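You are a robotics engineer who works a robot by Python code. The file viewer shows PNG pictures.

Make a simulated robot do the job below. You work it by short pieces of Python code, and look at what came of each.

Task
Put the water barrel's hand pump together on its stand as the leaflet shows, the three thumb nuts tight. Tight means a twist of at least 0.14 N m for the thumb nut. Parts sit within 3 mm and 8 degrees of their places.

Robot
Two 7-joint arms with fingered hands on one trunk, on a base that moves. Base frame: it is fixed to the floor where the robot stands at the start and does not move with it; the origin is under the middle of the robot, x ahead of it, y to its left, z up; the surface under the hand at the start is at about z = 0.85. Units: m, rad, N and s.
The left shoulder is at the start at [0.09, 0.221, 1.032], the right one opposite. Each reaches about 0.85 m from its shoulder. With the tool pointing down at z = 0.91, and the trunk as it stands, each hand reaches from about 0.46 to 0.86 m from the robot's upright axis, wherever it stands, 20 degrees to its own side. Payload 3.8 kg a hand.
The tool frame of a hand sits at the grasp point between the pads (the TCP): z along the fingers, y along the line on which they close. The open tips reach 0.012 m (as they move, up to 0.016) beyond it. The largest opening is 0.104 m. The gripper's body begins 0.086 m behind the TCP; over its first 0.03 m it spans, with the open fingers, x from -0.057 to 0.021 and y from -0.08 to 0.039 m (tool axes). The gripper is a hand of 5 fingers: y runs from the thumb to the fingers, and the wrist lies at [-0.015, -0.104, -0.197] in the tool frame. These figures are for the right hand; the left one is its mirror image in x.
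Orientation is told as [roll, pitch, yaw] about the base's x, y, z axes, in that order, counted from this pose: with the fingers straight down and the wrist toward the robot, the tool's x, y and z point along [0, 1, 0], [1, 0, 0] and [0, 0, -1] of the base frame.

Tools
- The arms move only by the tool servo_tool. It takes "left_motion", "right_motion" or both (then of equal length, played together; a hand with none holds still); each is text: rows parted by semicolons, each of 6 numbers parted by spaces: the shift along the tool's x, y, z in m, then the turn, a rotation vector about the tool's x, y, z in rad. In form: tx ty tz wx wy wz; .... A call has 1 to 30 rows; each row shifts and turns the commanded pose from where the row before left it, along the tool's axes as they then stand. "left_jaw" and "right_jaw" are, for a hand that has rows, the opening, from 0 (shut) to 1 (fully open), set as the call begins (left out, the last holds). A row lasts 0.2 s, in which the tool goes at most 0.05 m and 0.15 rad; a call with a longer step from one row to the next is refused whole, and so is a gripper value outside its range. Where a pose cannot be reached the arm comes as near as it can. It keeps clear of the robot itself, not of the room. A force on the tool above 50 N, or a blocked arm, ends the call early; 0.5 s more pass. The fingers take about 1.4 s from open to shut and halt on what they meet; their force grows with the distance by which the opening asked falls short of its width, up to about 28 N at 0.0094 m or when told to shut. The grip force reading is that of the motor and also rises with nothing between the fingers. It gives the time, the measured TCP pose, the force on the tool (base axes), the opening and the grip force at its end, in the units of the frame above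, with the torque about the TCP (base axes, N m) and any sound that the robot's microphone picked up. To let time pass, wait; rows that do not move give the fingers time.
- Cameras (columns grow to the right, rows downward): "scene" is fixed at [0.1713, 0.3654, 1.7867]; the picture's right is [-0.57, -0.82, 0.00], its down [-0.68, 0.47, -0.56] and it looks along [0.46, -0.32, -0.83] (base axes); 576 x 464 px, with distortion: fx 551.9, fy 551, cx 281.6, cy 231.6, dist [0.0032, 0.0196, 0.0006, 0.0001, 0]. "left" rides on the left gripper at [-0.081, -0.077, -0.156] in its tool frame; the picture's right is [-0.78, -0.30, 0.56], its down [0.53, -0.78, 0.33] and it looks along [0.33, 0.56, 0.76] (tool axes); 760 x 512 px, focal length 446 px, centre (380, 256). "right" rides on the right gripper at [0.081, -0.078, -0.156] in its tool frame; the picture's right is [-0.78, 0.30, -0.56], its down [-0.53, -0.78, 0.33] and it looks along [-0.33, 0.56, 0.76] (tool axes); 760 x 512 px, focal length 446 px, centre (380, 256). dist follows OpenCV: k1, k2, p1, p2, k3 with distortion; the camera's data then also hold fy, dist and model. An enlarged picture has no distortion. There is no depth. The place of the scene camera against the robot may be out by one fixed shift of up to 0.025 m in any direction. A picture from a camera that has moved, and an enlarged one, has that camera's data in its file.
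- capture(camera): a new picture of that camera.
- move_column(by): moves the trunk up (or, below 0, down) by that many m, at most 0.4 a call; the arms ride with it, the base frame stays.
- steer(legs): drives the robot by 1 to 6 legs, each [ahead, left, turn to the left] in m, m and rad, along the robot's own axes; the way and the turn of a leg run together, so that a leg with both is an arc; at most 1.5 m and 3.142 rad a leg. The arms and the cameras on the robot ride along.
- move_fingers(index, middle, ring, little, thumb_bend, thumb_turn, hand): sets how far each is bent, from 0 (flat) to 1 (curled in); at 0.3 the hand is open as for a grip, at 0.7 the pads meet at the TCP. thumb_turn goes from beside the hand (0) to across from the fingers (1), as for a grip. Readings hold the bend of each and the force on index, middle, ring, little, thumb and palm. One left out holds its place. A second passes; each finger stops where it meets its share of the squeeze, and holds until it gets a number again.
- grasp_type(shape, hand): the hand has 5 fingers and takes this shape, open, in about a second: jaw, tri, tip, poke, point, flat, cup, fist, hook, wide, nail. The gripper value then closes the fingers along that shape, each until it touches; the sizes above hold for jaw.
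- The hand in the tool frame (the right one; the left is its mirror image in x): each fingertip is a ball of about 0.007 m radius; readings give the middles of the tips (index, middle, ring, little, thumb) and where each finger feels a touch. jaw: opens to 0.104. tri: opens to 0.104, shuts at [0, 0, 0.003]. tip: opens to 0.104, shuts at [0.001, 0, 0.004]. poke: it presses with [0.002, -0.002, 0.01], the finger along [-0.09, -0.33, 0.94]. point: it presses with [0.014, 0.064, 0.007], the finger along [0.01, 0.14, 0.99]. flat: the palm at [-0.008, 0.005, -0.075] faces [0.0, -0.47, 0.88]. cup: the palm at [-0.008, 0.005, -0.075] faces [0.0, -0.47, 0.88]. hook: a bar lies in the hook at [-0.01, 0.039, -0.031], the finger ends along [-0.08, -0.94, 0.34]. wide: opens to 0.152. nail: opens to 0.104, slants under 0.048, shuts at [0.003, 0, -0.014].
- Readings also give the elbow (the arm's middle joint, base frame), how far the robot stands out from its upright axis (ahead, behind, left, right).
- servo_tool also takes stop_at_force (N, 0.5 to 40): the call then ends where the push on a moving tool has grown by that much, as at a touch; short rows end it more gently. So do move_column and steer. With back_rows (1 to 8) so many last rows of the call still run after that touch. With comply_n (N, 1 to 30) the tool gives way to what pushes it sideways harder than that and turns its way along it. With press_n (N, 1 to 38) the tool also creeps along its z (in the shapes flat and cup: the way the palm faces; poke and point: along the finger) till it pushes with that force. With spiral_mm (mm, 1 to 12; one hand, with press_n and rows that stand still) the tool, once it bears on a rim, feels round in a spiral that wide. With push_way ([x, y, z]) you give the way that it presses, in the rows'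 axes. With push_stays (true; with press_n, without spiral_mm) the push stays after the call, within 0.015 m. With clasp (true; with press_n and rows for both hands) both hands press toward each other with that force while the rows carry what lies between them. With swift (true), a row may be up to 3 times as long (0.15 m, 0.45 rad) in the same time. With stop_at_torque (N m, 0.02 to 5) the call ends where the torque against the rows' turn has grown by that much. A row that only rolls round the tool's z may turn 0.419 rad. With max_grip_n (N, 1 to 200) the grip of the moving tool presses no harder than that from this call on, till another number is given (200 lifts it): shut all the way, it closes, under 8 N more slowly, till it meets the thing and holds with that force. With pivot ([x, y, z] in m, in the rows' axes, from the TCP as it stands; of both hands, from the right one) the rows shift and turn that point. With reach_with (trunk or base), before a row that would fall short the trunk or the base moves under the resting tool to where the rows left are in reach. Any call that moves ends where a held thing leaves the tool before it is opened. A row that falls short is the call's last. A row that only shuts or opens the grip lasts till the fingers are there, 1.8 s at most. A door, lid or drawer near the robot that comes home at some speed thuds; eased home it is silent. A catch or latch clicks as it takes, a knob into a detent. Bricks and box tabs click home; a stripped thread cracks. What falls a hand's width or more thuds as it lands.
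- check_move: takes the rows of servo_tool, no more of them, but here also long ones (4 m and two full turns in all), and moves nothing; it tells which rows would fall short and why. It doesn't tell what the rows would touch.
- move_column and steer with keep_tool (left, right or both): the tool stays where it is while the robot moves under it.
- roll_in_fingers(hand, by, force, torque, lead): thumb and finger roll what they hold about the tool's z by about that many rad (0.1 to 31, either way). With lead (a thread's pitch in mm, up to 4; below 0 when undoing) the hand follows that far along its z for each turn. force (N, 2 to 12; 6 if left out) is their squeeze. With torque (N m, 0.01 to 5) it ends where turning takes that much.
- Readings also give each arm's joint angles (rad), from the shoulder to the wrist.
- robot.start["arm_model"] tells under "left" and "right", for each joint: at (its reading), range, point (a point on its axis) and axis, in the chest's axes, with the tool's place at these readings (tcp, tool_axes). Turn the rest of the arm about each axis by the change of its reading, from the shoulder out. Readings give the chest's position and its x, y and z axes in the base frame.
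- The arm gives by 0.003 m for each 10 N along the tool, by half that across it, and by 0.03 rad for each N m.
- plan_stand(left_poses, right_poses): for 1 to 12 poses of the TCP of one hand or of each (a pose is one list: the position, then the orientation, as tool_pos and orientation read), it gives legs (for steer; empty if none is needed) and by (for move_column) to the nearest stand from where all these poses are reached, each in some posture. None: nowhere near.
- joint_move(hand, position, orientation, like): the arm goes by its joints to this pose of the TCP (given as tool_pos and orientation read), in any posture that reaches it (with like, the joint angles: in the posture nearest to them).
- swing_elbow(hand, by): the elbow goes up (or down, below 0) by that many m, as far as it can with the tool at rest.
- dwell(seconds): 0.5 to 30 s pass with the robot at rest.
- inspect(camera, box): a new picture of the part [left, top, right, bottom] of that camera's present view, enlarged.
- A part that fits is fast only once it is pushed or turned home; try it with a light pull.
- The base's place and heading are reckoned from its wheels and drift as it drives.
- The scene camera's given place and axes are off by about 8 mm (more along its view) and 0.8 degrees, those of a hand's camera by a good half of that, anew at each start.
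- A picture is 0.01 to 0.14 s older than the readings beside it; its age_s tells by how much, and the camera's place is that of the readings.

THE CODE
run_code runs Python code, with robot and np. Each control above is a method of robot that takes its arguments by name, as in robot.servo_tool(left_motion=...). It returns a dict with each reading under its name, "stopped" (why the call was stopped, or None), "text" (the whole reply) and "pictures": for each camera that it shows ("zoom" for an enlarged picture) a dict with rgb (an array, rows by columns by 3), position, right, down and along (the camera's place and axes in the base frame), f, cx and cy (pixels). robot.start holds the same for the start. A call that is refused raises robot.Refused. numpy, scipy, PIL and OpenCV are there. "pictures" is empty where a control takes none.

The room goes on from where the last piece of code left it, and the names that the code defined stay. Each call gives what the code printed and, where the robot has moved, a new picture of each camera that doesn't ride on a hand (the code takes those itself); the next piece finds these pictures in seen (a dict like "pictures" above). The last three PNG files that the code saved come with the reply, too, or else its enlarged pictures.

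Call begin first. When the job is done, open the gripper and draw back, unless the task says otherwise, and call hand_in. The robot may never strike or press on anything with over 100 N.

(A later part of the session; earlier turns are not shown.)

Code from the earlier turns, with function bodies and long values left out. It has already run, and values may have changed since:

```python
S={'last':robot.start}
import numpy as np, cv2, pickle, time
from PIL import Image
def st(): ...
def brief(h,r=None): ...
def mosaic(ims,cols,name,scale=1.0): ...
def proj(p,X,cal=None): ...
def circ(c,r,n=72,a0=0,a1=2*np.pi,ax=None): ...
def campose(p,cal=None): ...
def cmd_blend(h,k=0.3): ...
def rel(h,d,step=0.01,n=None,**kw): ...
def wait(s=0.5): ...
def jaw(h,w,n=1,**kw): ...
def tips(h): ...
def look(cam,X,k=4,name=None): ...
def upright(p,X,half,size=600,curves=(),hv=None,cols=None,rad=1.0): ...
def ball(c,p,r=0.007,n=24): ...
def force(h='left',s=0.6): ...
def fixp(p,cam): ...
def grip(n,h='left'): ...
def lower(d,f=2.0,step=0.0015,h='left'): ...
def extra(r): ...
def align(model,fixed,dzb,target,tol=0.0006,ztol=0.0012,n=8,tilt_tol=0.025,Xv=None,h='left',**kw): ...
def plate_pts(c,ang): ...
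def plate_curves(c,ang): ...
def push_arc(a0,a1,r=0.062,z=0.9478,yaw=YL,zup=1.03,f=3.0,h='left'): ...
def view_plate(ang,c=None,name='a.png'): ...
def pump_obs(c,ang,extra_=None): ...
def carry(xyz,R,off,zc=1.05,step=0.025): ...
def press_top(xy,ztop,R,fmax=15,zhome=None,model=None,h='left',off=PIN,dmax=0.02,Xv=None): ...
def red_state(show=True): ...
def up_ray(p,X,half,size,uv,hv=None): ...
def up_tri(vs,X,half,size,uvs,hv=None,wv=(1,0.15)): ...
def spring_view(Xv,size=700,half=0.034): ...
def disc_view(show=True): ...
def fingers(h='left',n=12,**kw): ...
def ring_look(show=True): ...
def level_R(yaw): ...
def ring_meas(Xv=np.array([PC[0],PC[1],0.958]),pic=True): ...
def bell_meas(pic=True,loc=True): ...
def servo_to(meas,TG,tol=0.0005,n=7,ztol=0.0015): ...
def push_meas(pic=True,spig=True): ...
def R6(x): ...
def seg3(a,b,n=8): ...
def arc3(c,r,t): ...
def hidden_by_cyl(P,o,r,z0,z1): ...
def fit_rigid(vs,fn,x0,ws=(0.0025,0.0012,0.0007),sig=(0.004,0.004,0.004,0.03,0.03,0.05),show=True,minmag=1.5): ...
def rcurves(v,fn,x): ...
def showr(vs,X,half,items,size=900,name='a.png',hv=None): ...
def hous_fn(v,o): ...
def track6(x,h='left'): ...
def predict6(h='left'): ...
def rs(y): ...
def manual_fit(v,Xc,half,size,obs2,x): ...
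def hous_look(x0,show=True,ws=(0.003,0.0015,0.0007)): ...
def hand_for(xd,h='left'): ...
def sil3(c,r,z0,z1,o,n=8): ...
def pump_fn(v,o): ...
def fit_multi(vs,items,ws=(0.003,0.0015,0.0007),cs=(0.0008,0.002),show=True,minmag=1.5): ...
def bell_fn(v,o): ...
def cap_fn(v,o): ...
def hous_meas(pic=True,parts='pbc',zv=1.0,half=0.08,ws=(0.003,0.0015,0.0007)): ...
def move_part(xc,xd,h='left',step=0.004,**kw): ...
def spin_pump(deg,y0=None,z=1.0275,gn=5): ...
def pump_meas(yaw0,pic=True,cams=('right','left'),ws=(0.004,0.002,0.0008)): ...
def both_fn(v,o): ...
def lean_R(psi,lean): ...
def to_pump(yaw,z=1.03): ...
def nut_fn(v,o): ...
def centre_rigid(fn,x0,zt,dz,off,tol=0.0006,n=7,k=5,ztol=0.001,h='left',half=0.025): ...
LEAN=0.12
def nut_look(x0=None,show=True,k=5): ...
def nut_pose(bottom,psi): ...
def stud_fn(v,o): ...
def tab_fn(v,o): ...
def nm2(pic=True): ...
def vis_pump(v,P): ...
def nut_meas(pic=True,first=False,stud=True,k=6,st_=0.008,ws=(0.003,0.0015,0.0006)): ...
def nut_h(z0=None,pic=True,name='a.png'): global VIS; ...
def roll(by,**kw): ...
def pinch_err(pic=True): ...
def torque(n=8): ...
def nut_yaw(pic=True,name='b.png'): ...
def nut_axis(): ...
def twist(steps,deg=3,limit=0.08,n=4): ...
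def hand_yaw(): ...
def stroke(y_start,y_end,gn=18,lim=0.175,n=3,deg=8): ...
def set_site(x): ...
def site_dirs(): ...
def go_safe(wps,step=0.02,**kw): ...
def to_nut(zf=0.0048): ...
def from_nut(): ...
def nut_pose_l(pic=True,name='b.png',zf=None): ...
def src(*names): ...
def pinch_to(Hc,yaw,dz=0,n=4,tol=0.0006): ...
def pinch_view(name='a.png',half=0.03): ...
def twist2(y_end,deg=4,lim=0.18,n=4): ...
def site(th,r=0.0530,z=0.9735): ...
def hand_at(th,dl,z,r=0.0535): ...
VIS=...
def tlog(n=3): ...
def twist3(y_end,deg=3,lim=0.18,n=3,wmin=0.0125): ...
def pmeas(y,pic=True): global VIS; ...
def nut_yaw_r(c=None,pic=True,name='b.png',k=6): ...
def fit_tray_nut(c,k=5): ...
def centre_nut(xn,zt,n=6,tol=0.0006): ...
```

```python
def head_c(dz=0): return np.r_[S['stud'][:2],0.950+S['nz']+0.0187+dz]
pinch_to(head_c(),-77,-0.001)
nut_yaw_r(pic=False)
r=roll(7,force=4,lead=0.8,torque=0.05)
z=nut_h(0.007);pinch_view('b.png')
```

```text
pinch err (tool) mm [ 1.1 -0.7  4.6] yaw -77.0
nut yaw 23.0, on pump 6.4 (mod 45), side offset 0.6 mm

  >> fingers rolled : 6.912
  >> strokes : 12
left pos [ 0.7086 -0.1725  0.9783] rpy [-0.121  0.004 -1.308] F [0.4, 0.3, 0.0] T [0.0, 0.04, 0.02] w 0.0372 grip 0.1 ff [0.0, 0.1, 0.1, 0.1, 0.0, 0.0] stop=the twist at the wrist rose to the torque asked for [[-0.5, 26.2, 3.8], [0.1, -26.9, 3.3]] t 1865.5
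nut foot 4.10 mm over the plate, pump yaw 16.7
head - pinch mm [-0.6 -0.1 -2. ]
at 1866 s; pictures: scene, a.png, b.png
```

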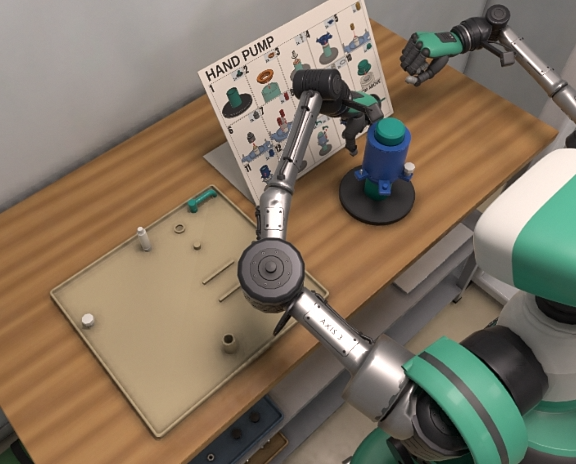

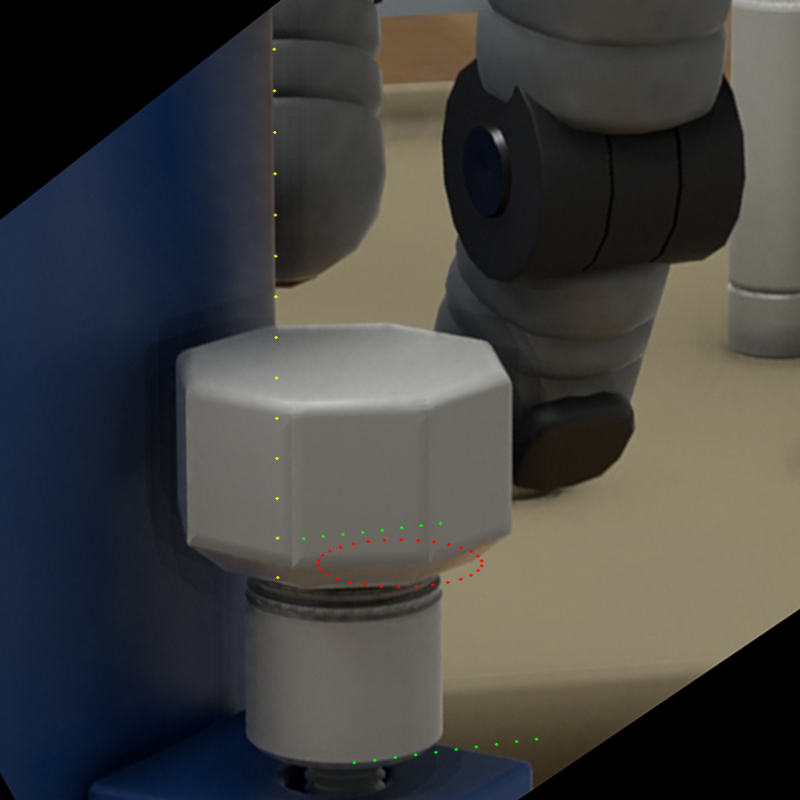

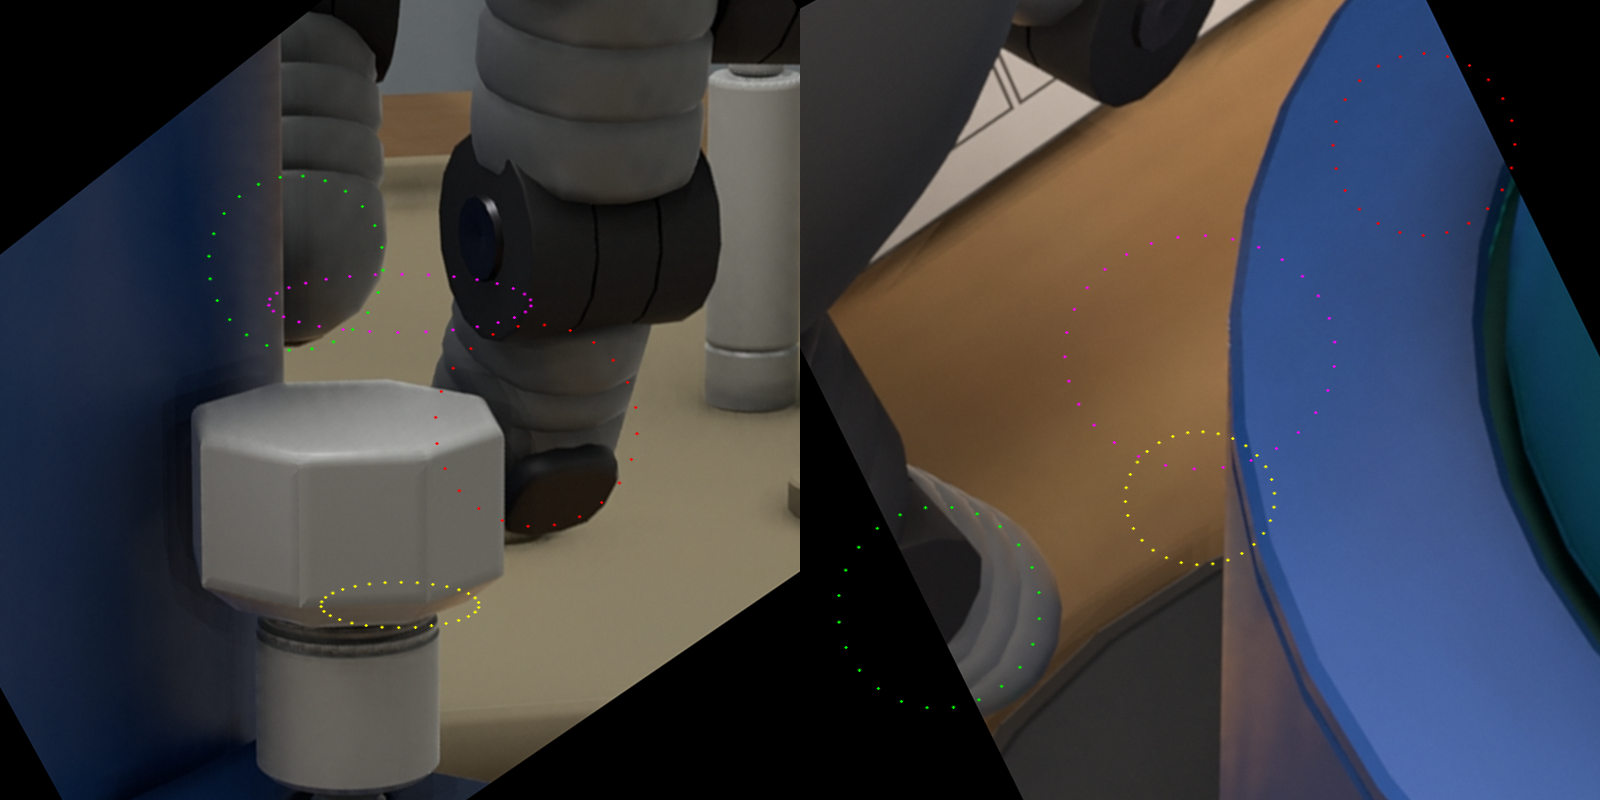

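```python
S['nz']=0.0068
rel('left',[0.004,0.001,0.0],step=0.002,stop_at_force=2);rel('left',[0.001,0,0.024],step=0.005,stop_at_force=3);wait()
jaw('left',0.031,max_grip_n=5);wait(0.6);print(brief('left'),force())
XPU=pmeas(-32)
```

```text
left pos [ 0.7125 -0.1717  1.0019] rpy [-0.121  0.002 -1.308] F [-0.3, 1.0, -0.3] T [-0.02, 0.01, -0.02] w 0.0324 grip 0.1 ff [0.0, 0.1, 0.0, 0.0, 0.0, 0.0] stop=None [0.03 0.25 0.32]
r 0 bot:0.07(21) sil:0.51(23) tab0:0.49(23) tab2:0.63(1) capb:0.04(8) stud0:0.35(7)
l 0 bot:0.40(20) sil:0.09(28) tab1:0.16(11) tab2:0.17(2) capb:0.12(16) hole:0.11(16) captop:0.23(14) stud1:0.84(1)
right dv [ 0.2 -1.3  0.7 -1.2  1.1 -1.1]
left dv [-1.   1.5 -0.2 -2.1 -0.1 -0.1]
pump [ 0.6575 -0.1852  0.9503  0.0002 -0.0029] yaw -30.38
at 1870 s; pictures: scene, a.png
```

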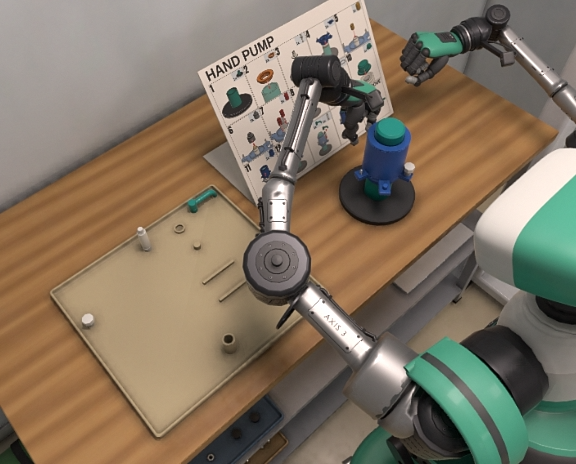

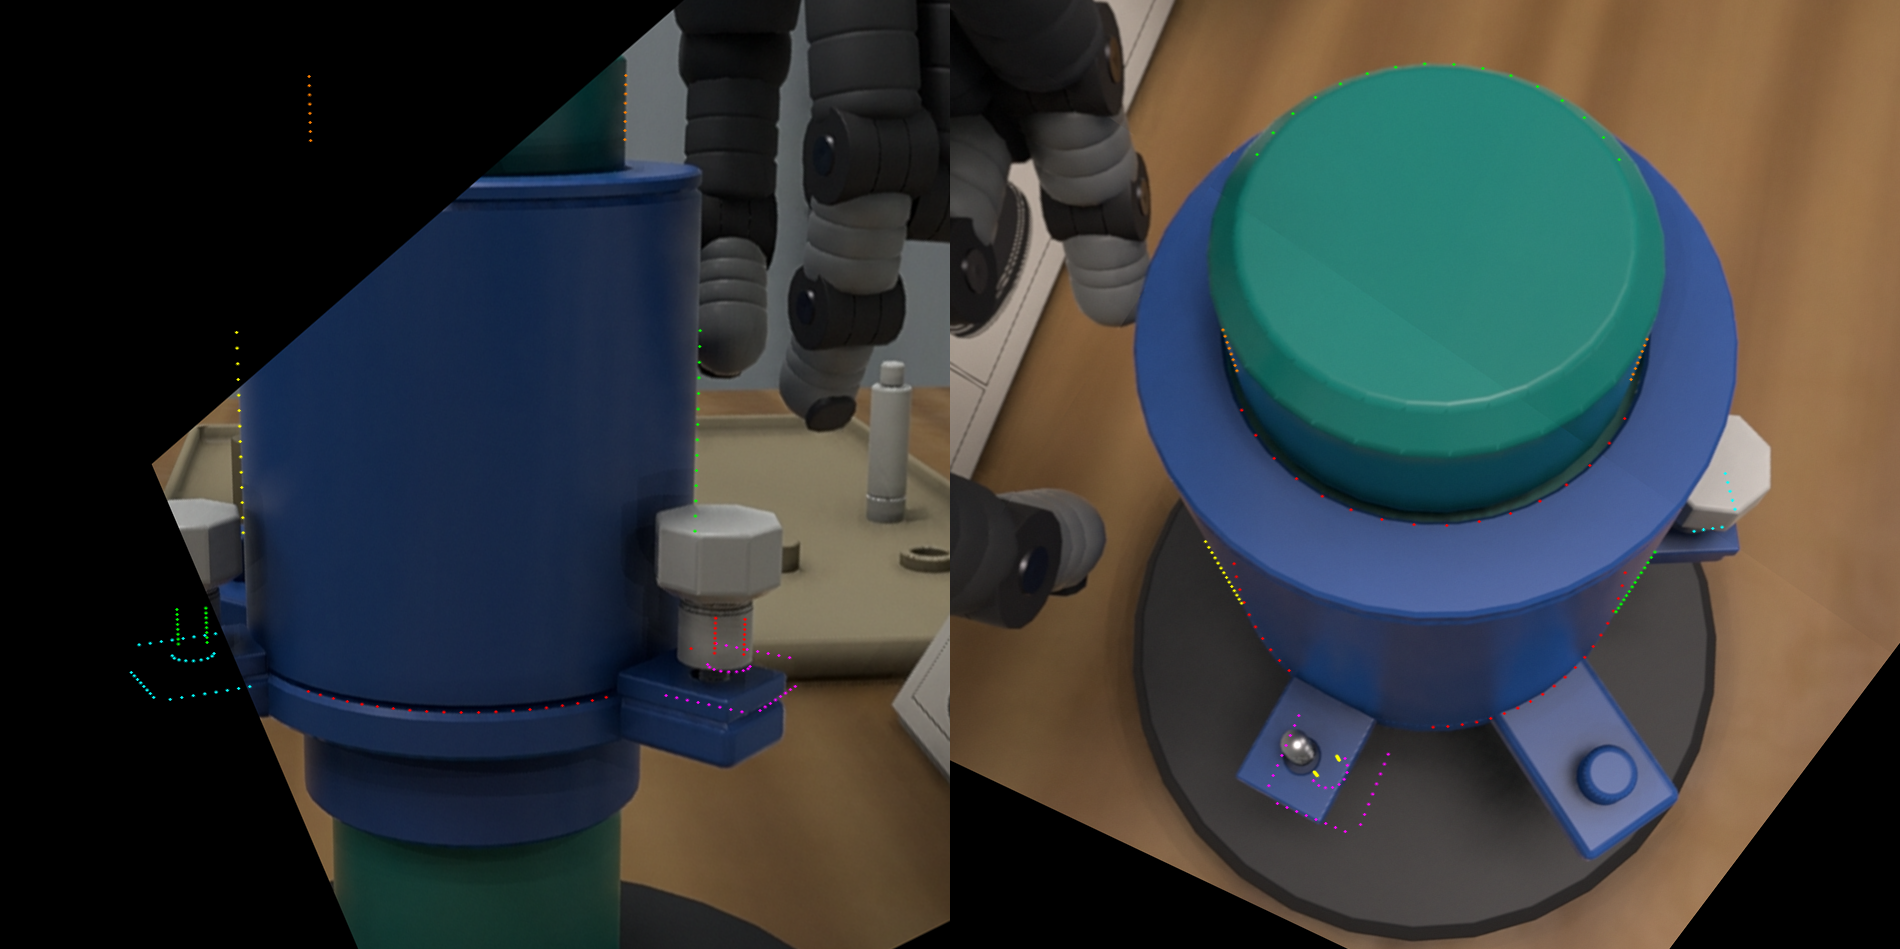

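```python
XPU=pmeas(-38,pic=False)
def hand_at(th,dl,z,r=0.0535,lean=None):
    R=lean_R(np.radians(th-90-dl),LEAN if lean is None else lean);return site(th,r,z)-R@np.array([0,0,0.0037]),R
def arc_move(t0,t1,z,r,lean=0.16,dl=0,dth=12,step=0.01,**kw):
    n=max(1,int(np.ceil(abs(t1-t0)/dth)))
    w=[hand_at(t,dl,z,r,lean) for t in np.linspace(t0,t1,n+1)[1:]]
    return go_safe(w,step=step,blend=0,**kw)
t2=np.degrees(XPU[5])+120;print(t2)
jaw('left',0.036,max_grip_n=5)
ok=go_safe([hand_at(18,0,1.0,0.063,0.16)],step=0.006) and arc_move(18,t2,1.0,0.063)
wait();cmd_blend('left',0.4)
ok=ok and go_safe([hand_at(t2,8,0.975,0.058,0.18)],step=0.005,stop_at_force=2);wait();print(ok,brief('left'))
c=site(t2,0.053,0.955);vl=look('left',c,3);vl['dv']=np.zeros(6);vs=look('scene',c,6);T=tips('left')
mosaic([upright(v,c+[0,0,0.01],0.05,800,[ball(T[i],v) for i in (0,4)]+[circ(c,0.004,20)]+[circ(np.r_[T[i][:2],0.952],0.007,20) for i in (0,4)]) for v in (vl,vs)],2,'a.png')
```

```text
pump [ 0.6574 -0.1851  0.9502  0.0004 -0.0014] yaw -37.32
82.68041059456971
True left pos [ 0.6663 -0.1302  0.9777] rpy [-0.181  0.002 -0.268] F [0.0, 0.1, 0.4] T [0.01, 0.0, -0.02] w 0.0361 grip 0.1 ff [0.0, 0.0, 0.0, 0.1, 0.1, 0.1] stop=None
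at 1880 s; pictures: scene, a.png
```

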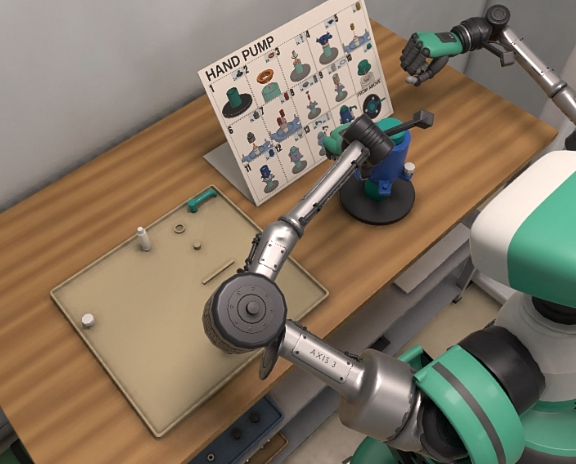

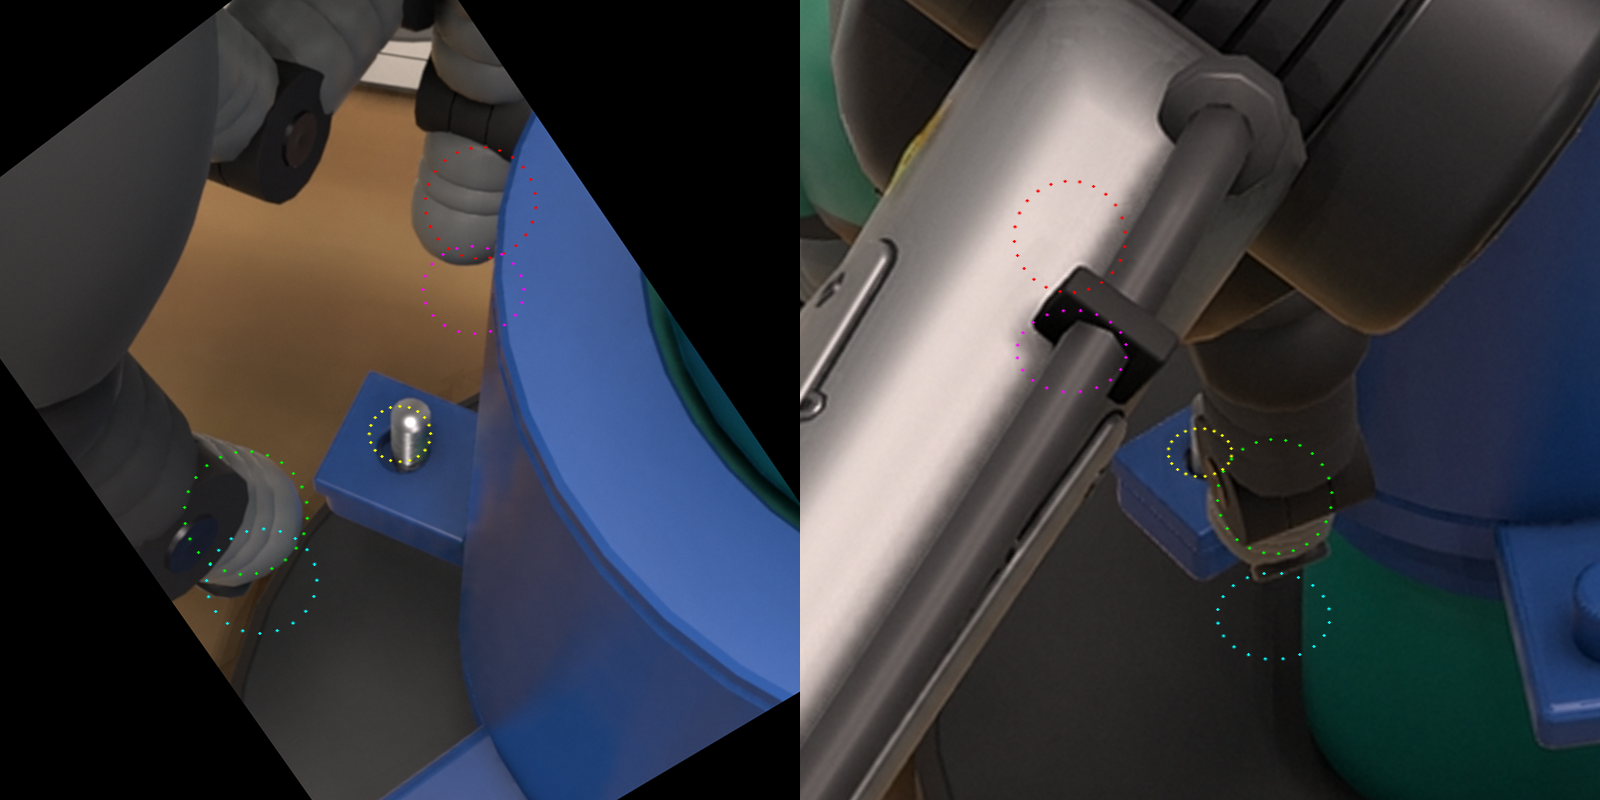

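```python
ok=go_safe([hand_at(t2,2,0.953,0.056,0.18)],step=0.003,stop_at_force=2);wait();print(ok,brief('left'))
if ok: ok=arc_move(t2,t2+53,0.953,0.056,lean=0.18,dl=2,dth=8,step=0.003,stop_at_force=2.5);wait();print(ok,brief('left'))
if ok:
    go_safe([hand_at(t2+47,2,0.953,0.057,0.18)],step=0.003,stop_at_force=2.5)
    go_safe([hand_at(t2+47,2,1.0,0.063,0.16)],step=0.006,stop_at_force=2.5)
    arc_move(t2+47,8,1.0,0.063);wait()
    XPU=pmeas(8)
```

```text
True left pos [ 0.6645 -0.1303  0.9558] rpy [-0.181  0.001 -0.169] F [-0.9, 0.0, -0.7] T [0.02, 0.04, 0.0] w 0.0361 grip 0.0 ff [0.1, 0.1, 0.1, 0.1, 0.0, 0.0] stop=None
True left pos [ 0.6175 -0.1469  0.958 ] rpy [-0.181  0.001  0.762] F [-0.4, -0.3, 0.5] T [-0.04, 0.01, 0.02] w 0.0363 grip 0.0 ff [0.2, 0.1, 0.1, 0.0, 0.1, 0.1] stop=None
r 0 bot:0.38(20) sil:0.14(17) tab0:0.46(27) tab2:0.18(18) capb:0.65(8) stud0:0.68(9) stud2:0.11(2)
l 0 bot:0.12(25) sil:0.71(14) tab0:0.18(15) tab1:0.11(19) capb:0.25(15) hole:0.35(16) captop:0.50(12) stud0:0.13(15) stud1:0.29(14)
right dv [ 0.3 -1.4  2.  -1.4  2.4 -1.3]
left dv [ 0.3  0.9  0.7  1.5  0.2 -1. ]
pump [ 0.6576 -0.1853  0.9506  0.006  -0.002 ] yaw 5.19
at 1904 s; pictures: scene, a.png
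```

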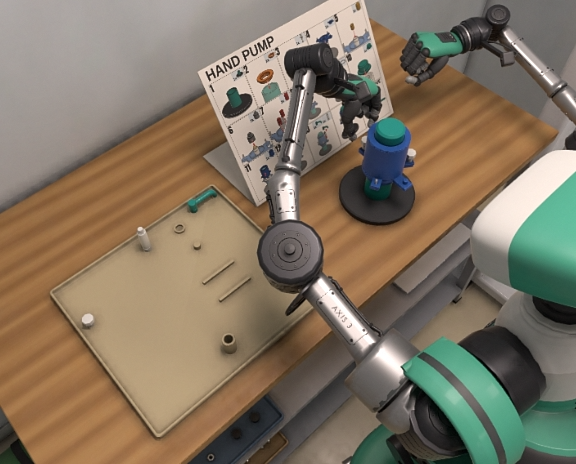

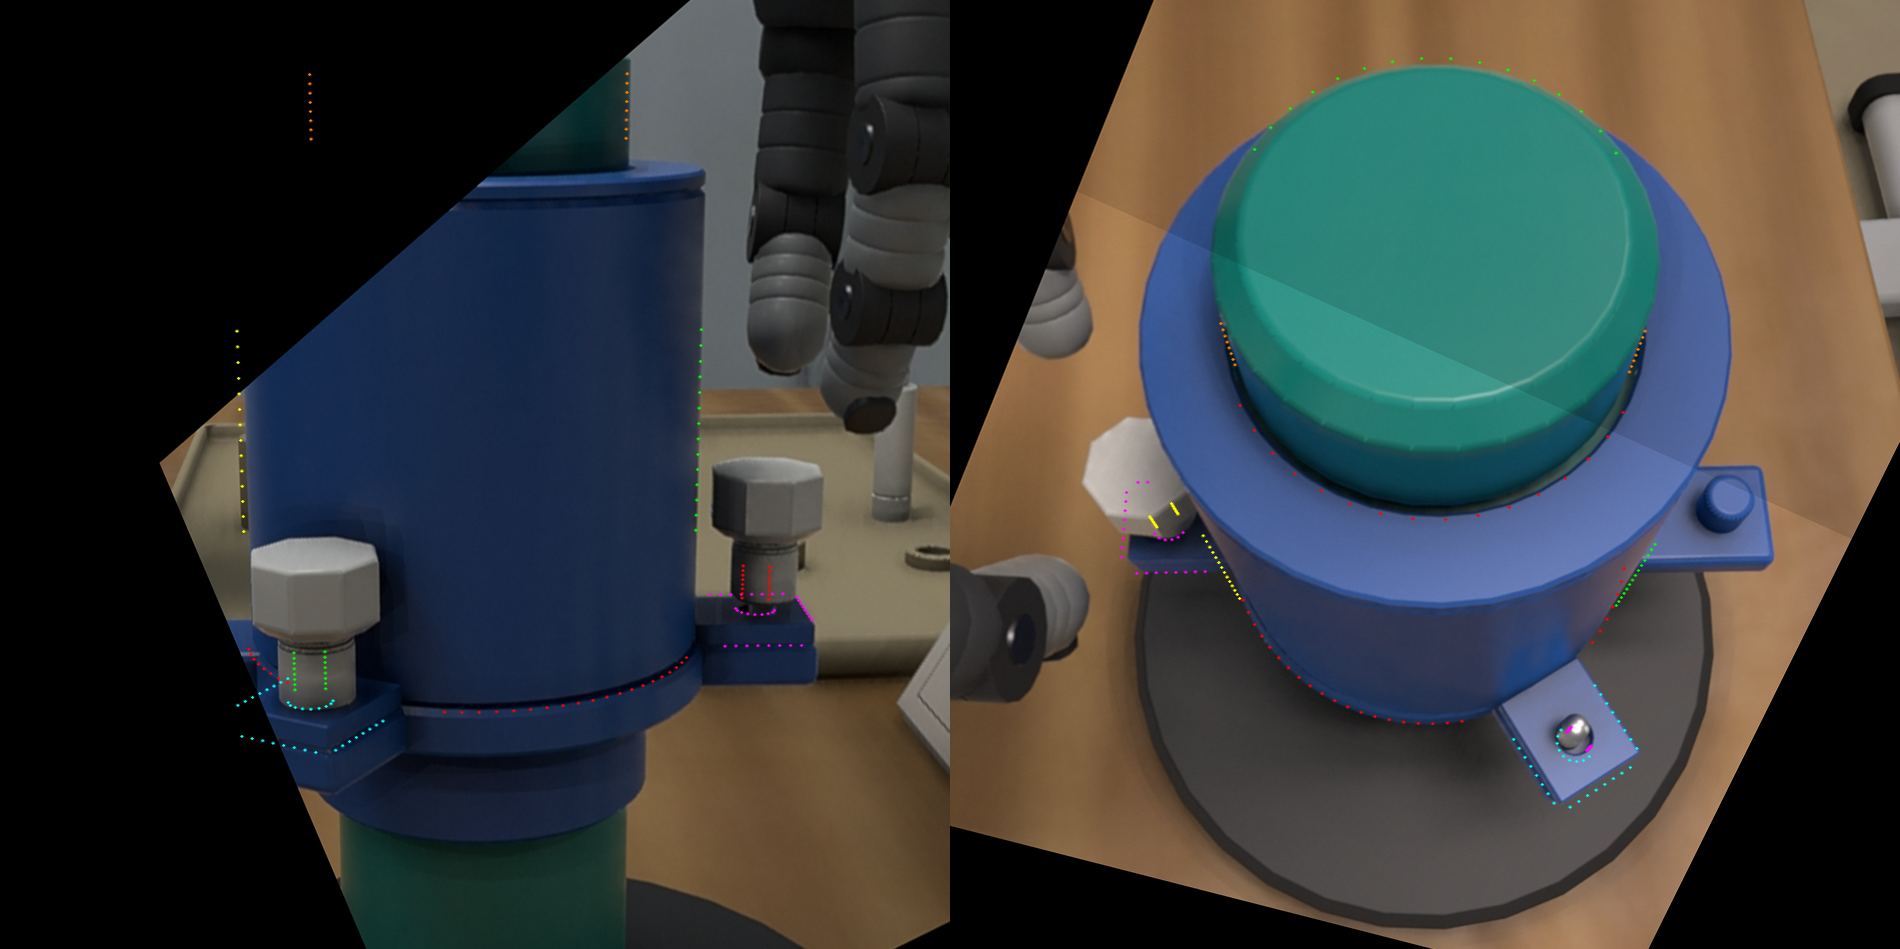

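```python
def hover_nut(dl=11,dz=0.018):
    th=np.degrees(S['tab'][5]);R=lean_R(np.radians(th-90-dl),LEAN)
    return go_safe([(head_c(dz)-R@np.array([0,0,0.0037]),R)],step=0.005,stop_at_force=2)
def resite(yaw=None,z0=None):
    if yaw is not None: set_site(np.r_[0.6576,-0.1850,0.95,0,0,np.radians(yaw)])
    S['srel']=[0.0528,0];return nut_h(z0)
z=resite(5.2,0.007)
jaw('left',0.031,max_grip_n=5);hover_nut();wait();x,rl,ct=nut_pose_l();print(S['stud'],x)
```

```text
nut foot 7.50 mm over the plate, pump yaw 5.0
nut yaw 19.8, on pump 14.8 (mod 45), flats vs pinch 3.5, inliers 20, centre in tool [ 2.   2.1 21.9]
[ 0.7094 -0.1812  0.95    0.      0.      0.    ] [ 0.7087 -0.1823  0.9575 -0.      0.      0.345 ]
at 1907 s; pictures: scene, a.png, b.png
```

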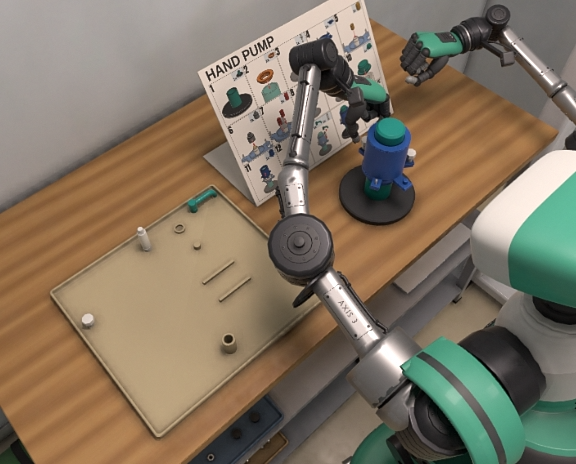

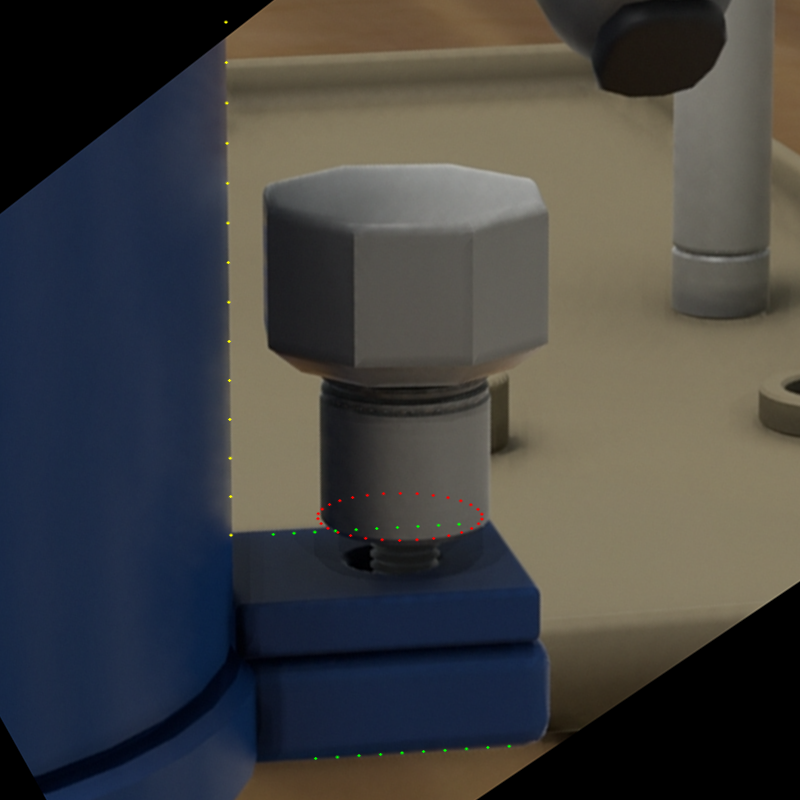

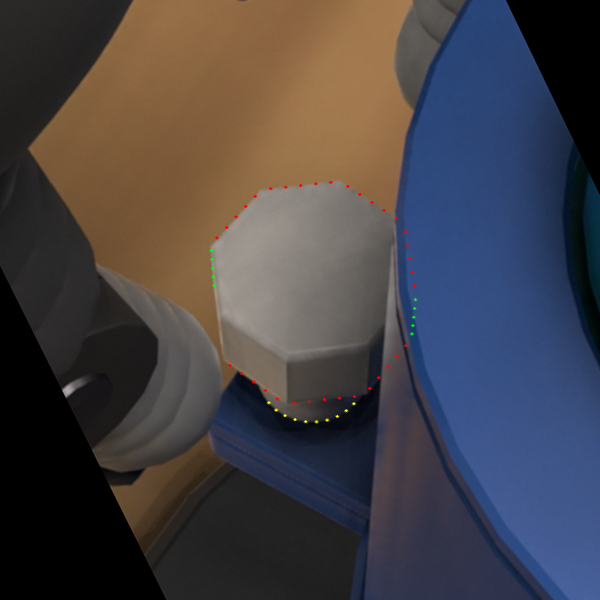

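```python
pinch_to(head_c(),-94,-0.001);e=pinch_view('b.png')
r=roll(1.2,force=4,lead=0.8)
z=nut_h(0.007);pinch_view('c.png')
```

```text
pinch err (tool) mm [0.1 0.7 3.3] yaw -94.0
head - pinch mm [-0.2 -1.7  0.8]

  >> fingers rolled : 1.169
  >> strokes : 5
left pos [ 0.7105 -0.1824  0.9788] rpy [-0.121 -0.001 -1.643] F [-0.5, 0.2, 0.0] T [-0.02, -0.02, 0.02] w 0.0234 grip 0.0 ff [0.0, 0.0, 0.0, 0.1, 0.1, 0.0] stop=None [[-0.6, 19.8, 3.7], [-0.4, -20.1, 3.6]] t 1925.5
nut foot 7.30 mm over the plate, pump yaw 4.9
head - pinch mm [ 0.6 -1.1  0.8]
at 1926 s; pictures: scene, b.png, a.png, c.png
```

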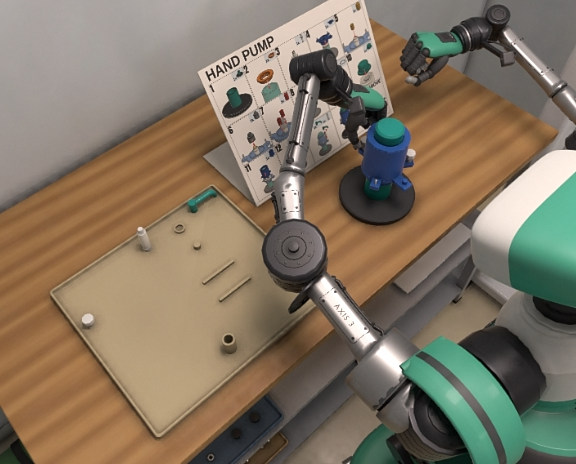

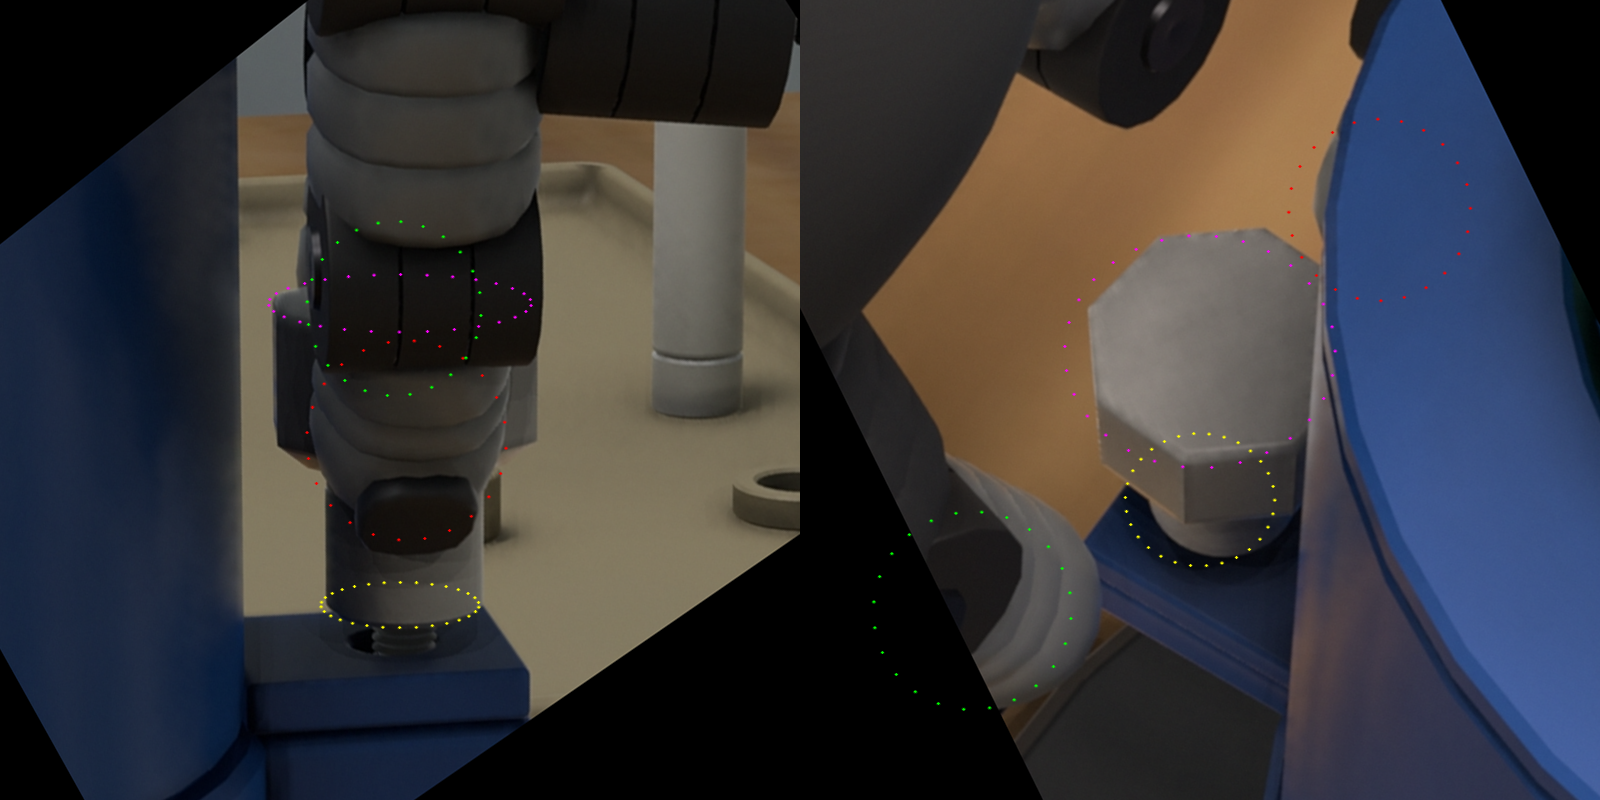

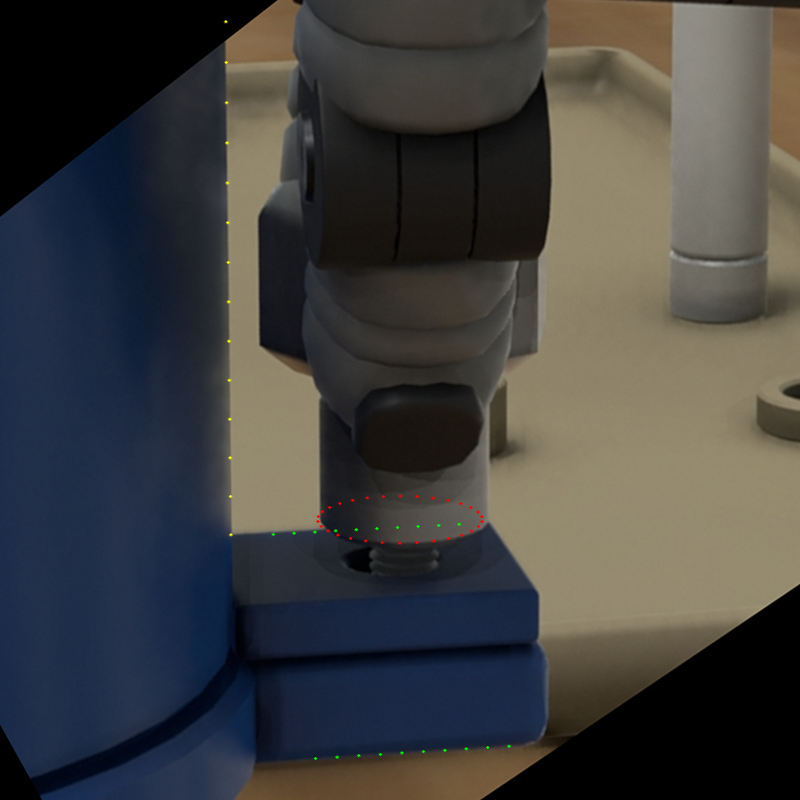

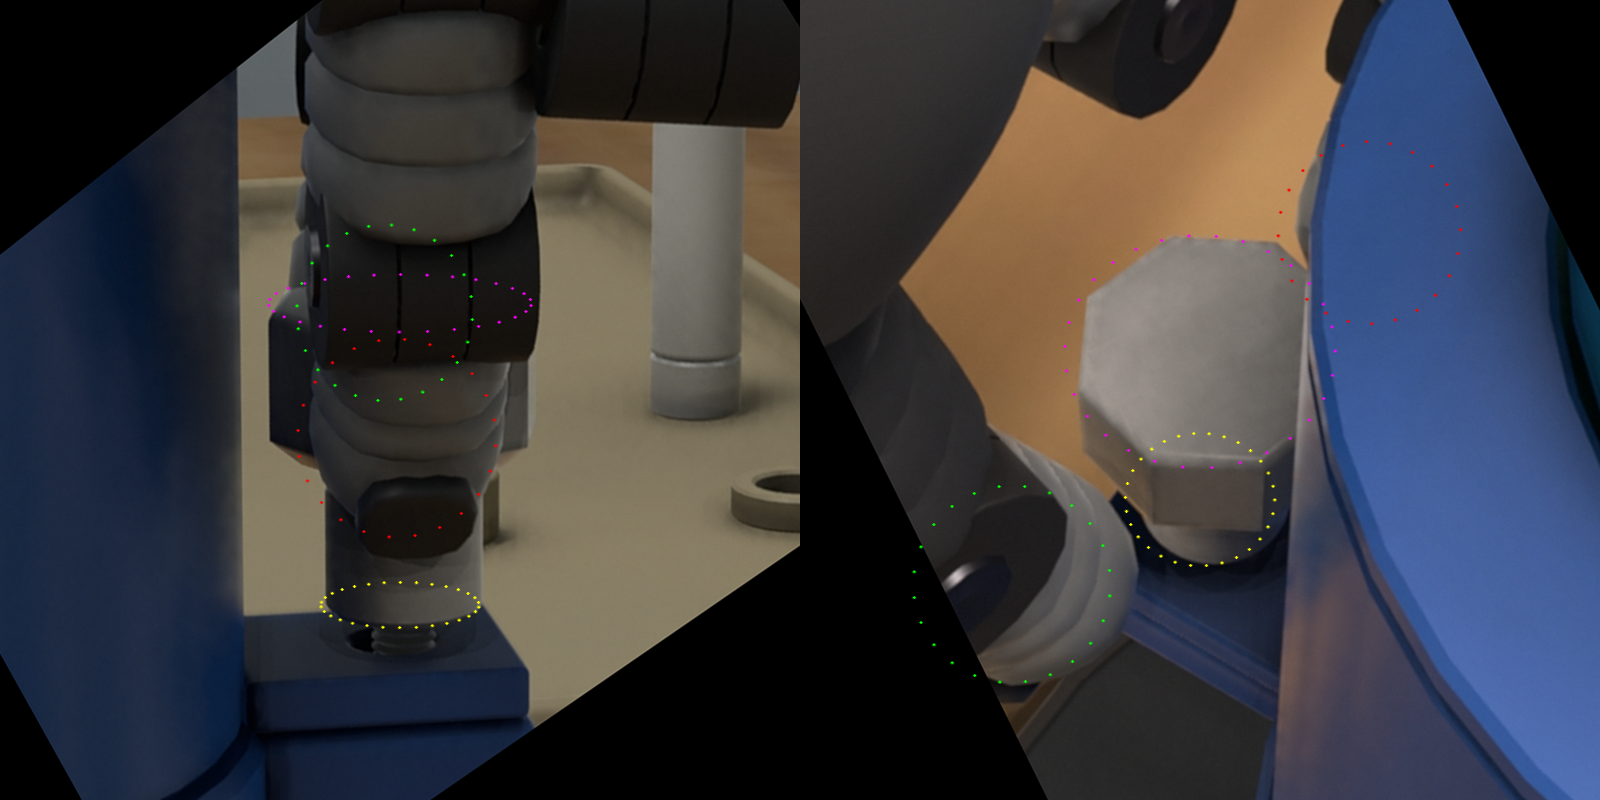

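```python
def roll_chunk(by,force=4):
    z0=S['nz'];r=roll(by,force=force,lead=0.8)
    z=nut_h(z0-by*0.000127);T=tips('left');e=head_c()-(T[0]+T[4])/2;print('   head - pinch',np.round(e*1000,1));return r,z,e
for i in range(2):
    z0=S['nz'];r,z,e=roll_chunk(6.0)
    if r['stopped'] or z>z0-0.0003 or np.abs(e).max()>0.004 or r['left_width']>0.03 or r['left_width']<0.018: break
```

```text
>> fingers rolled : 5.969
  >> strokes : 12
left pos [ 0.71   -0.1825  0.9785] rpy [-0.121 -0.001 -1.643] F [-1.5, -0.5, -1.0] T [0.04, -0.02, 0.0] w 0.0246 grip 0.0 ff [0.1, 0.0, 0.0, 0.1, 0.1, 0.0] stop=None [[-0.6, 19.8, 3.7], [-1.4, -20.9, 3.1]] t 1951.9
nut foot 7.60 mm over the plate, pump yaw 5.1
   head - pinch [ 1.5 -1.3  1.1]
at 1952 s; pictures: scene, a.png
```

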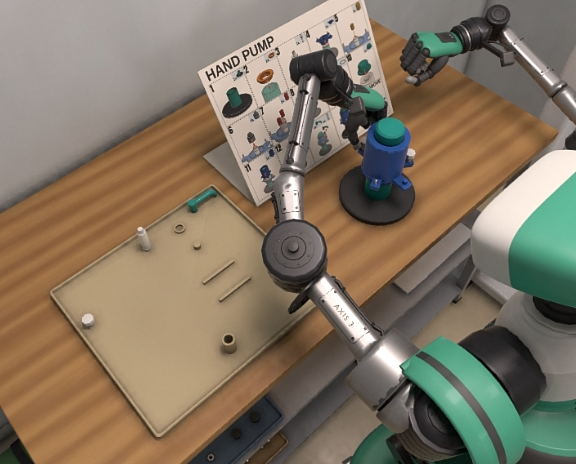

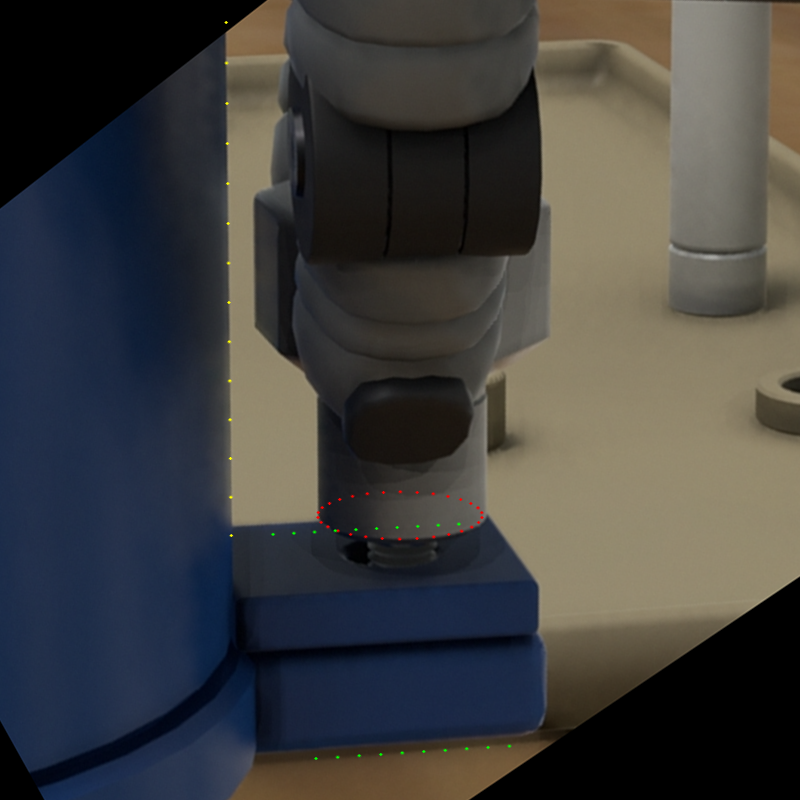

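```python
def nut_h(z0=None,pic=True,name='a.png'):
    """height of the nut's foot over the plate (tab height floats), from the right camera alone"""
    global VIS
    Xv=S['stud'][:3]+[0,0,0.016];vr=look('right',Xv,6);vr['dv']=S['dvr'].copy();t=1e-5
    V0=VIS;VIS=None
    try: tab=fit_multi([vr],[(tab_fn,S['tab'],(0.0005,t,0.003,t,t,0.015))],show=False,ws=(0.002,0.0012,0.0006),cs=(1e-5,1e-5))[0]
    finally: VIS=V0
    S['tab']=tab;S['lift']=tab[2]-0.9501
    c=tab[:3]+R6(tab)@np.r_[S.get('srel',[0.053,0]),0];S['stud'][:2]=c[:2]
    o=campose(vr)[0];d=(o-c)[:2];d=np.r_[d/np.linalg.norm(d),0];u=np.array([-d[1],d[0],0]);zs=np.arange(0.0025,0.019,0.00005)
    g=cv2.GaussianBlur(vr['rgb'].astype(np.float32),(0,0),1.0);prof=[]
    for a in np.linspace(-0.9,0.9,13):
        P=c+0.0058*(np.cos(a)*d+np.sin(a)*u)+zs[:,None]*[0,0,1.];uv=proj(vr,P).astype(np.float32);I=cv2.remap(g,uv[None,:,0],uv[None,:,1],cv2.INTER_CUBIC)[0]
        prof.append(np.linalg.norm(np.gradient(I,axis=0),axis=1))
    pr=np.median(prof,0)
    if z0 is not None: pr=pr*(np.abs(zs-z0)<0.0015)
    z=zs[pr.argmax()];S['nz']=z;S['vr']=vr
    if pic: Image.fromarray(upright(vr,c+[0,0,0.016],0.028,800,[circ(c+[0,0,z],0.0058,30)]+rcurves(vr,tab_fn,tab))).save(name)
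    print('nut foot %.2f mm over the plate, lug lifted %.2f, pump yaw %.1f'%(z*1000,S['lift']*1000,np.degrees(tab[5])));return z
def head_c(dz=0): return np.r_[S['stud'][:2],0.950+S.get('lift',0)+S['nz']+0.0187+dz]
nut_h(0.007)
for i in range(2):
    z0=S['nz'];r,z,e=roll_chunk(6.0,4.5)
    if r['stopped'] or z>z0-0.0002 or np.abs(e).max()>0.004 or r['left_width']>0.03 or r['left_width']<0.018: break
```

```text
nut foot 7.60 mm over the plate, lug lifted 0.03, pump yaw 5.3

  >> fingers rolled : 5.917
  >> strokes : 10
left pos [ 0.7106 -0.1825  0.9777] rpy [-0.121 -0.001 -1.643] F [0.0, -0.9, 0.2] T [0.0, 0.0, -0.01] w 0.0242 grip 0.1 ff [0.0, 0.0, 0.0, 0.1, 0.0, 0.0] stop=it turns too hard, or the strokes slip, at about 0.27 N m [[-1.1, 18.5, 4.0], [0.7, -21.3, 4.3]] t 1974.3
nut foot 7.30 mm over the plate, lug lifted -0.06, pump yaw 5.4
   head - pinch [ 0.1 -1.8  2.3]
at 1974 s; pictures: scene, a.png
```

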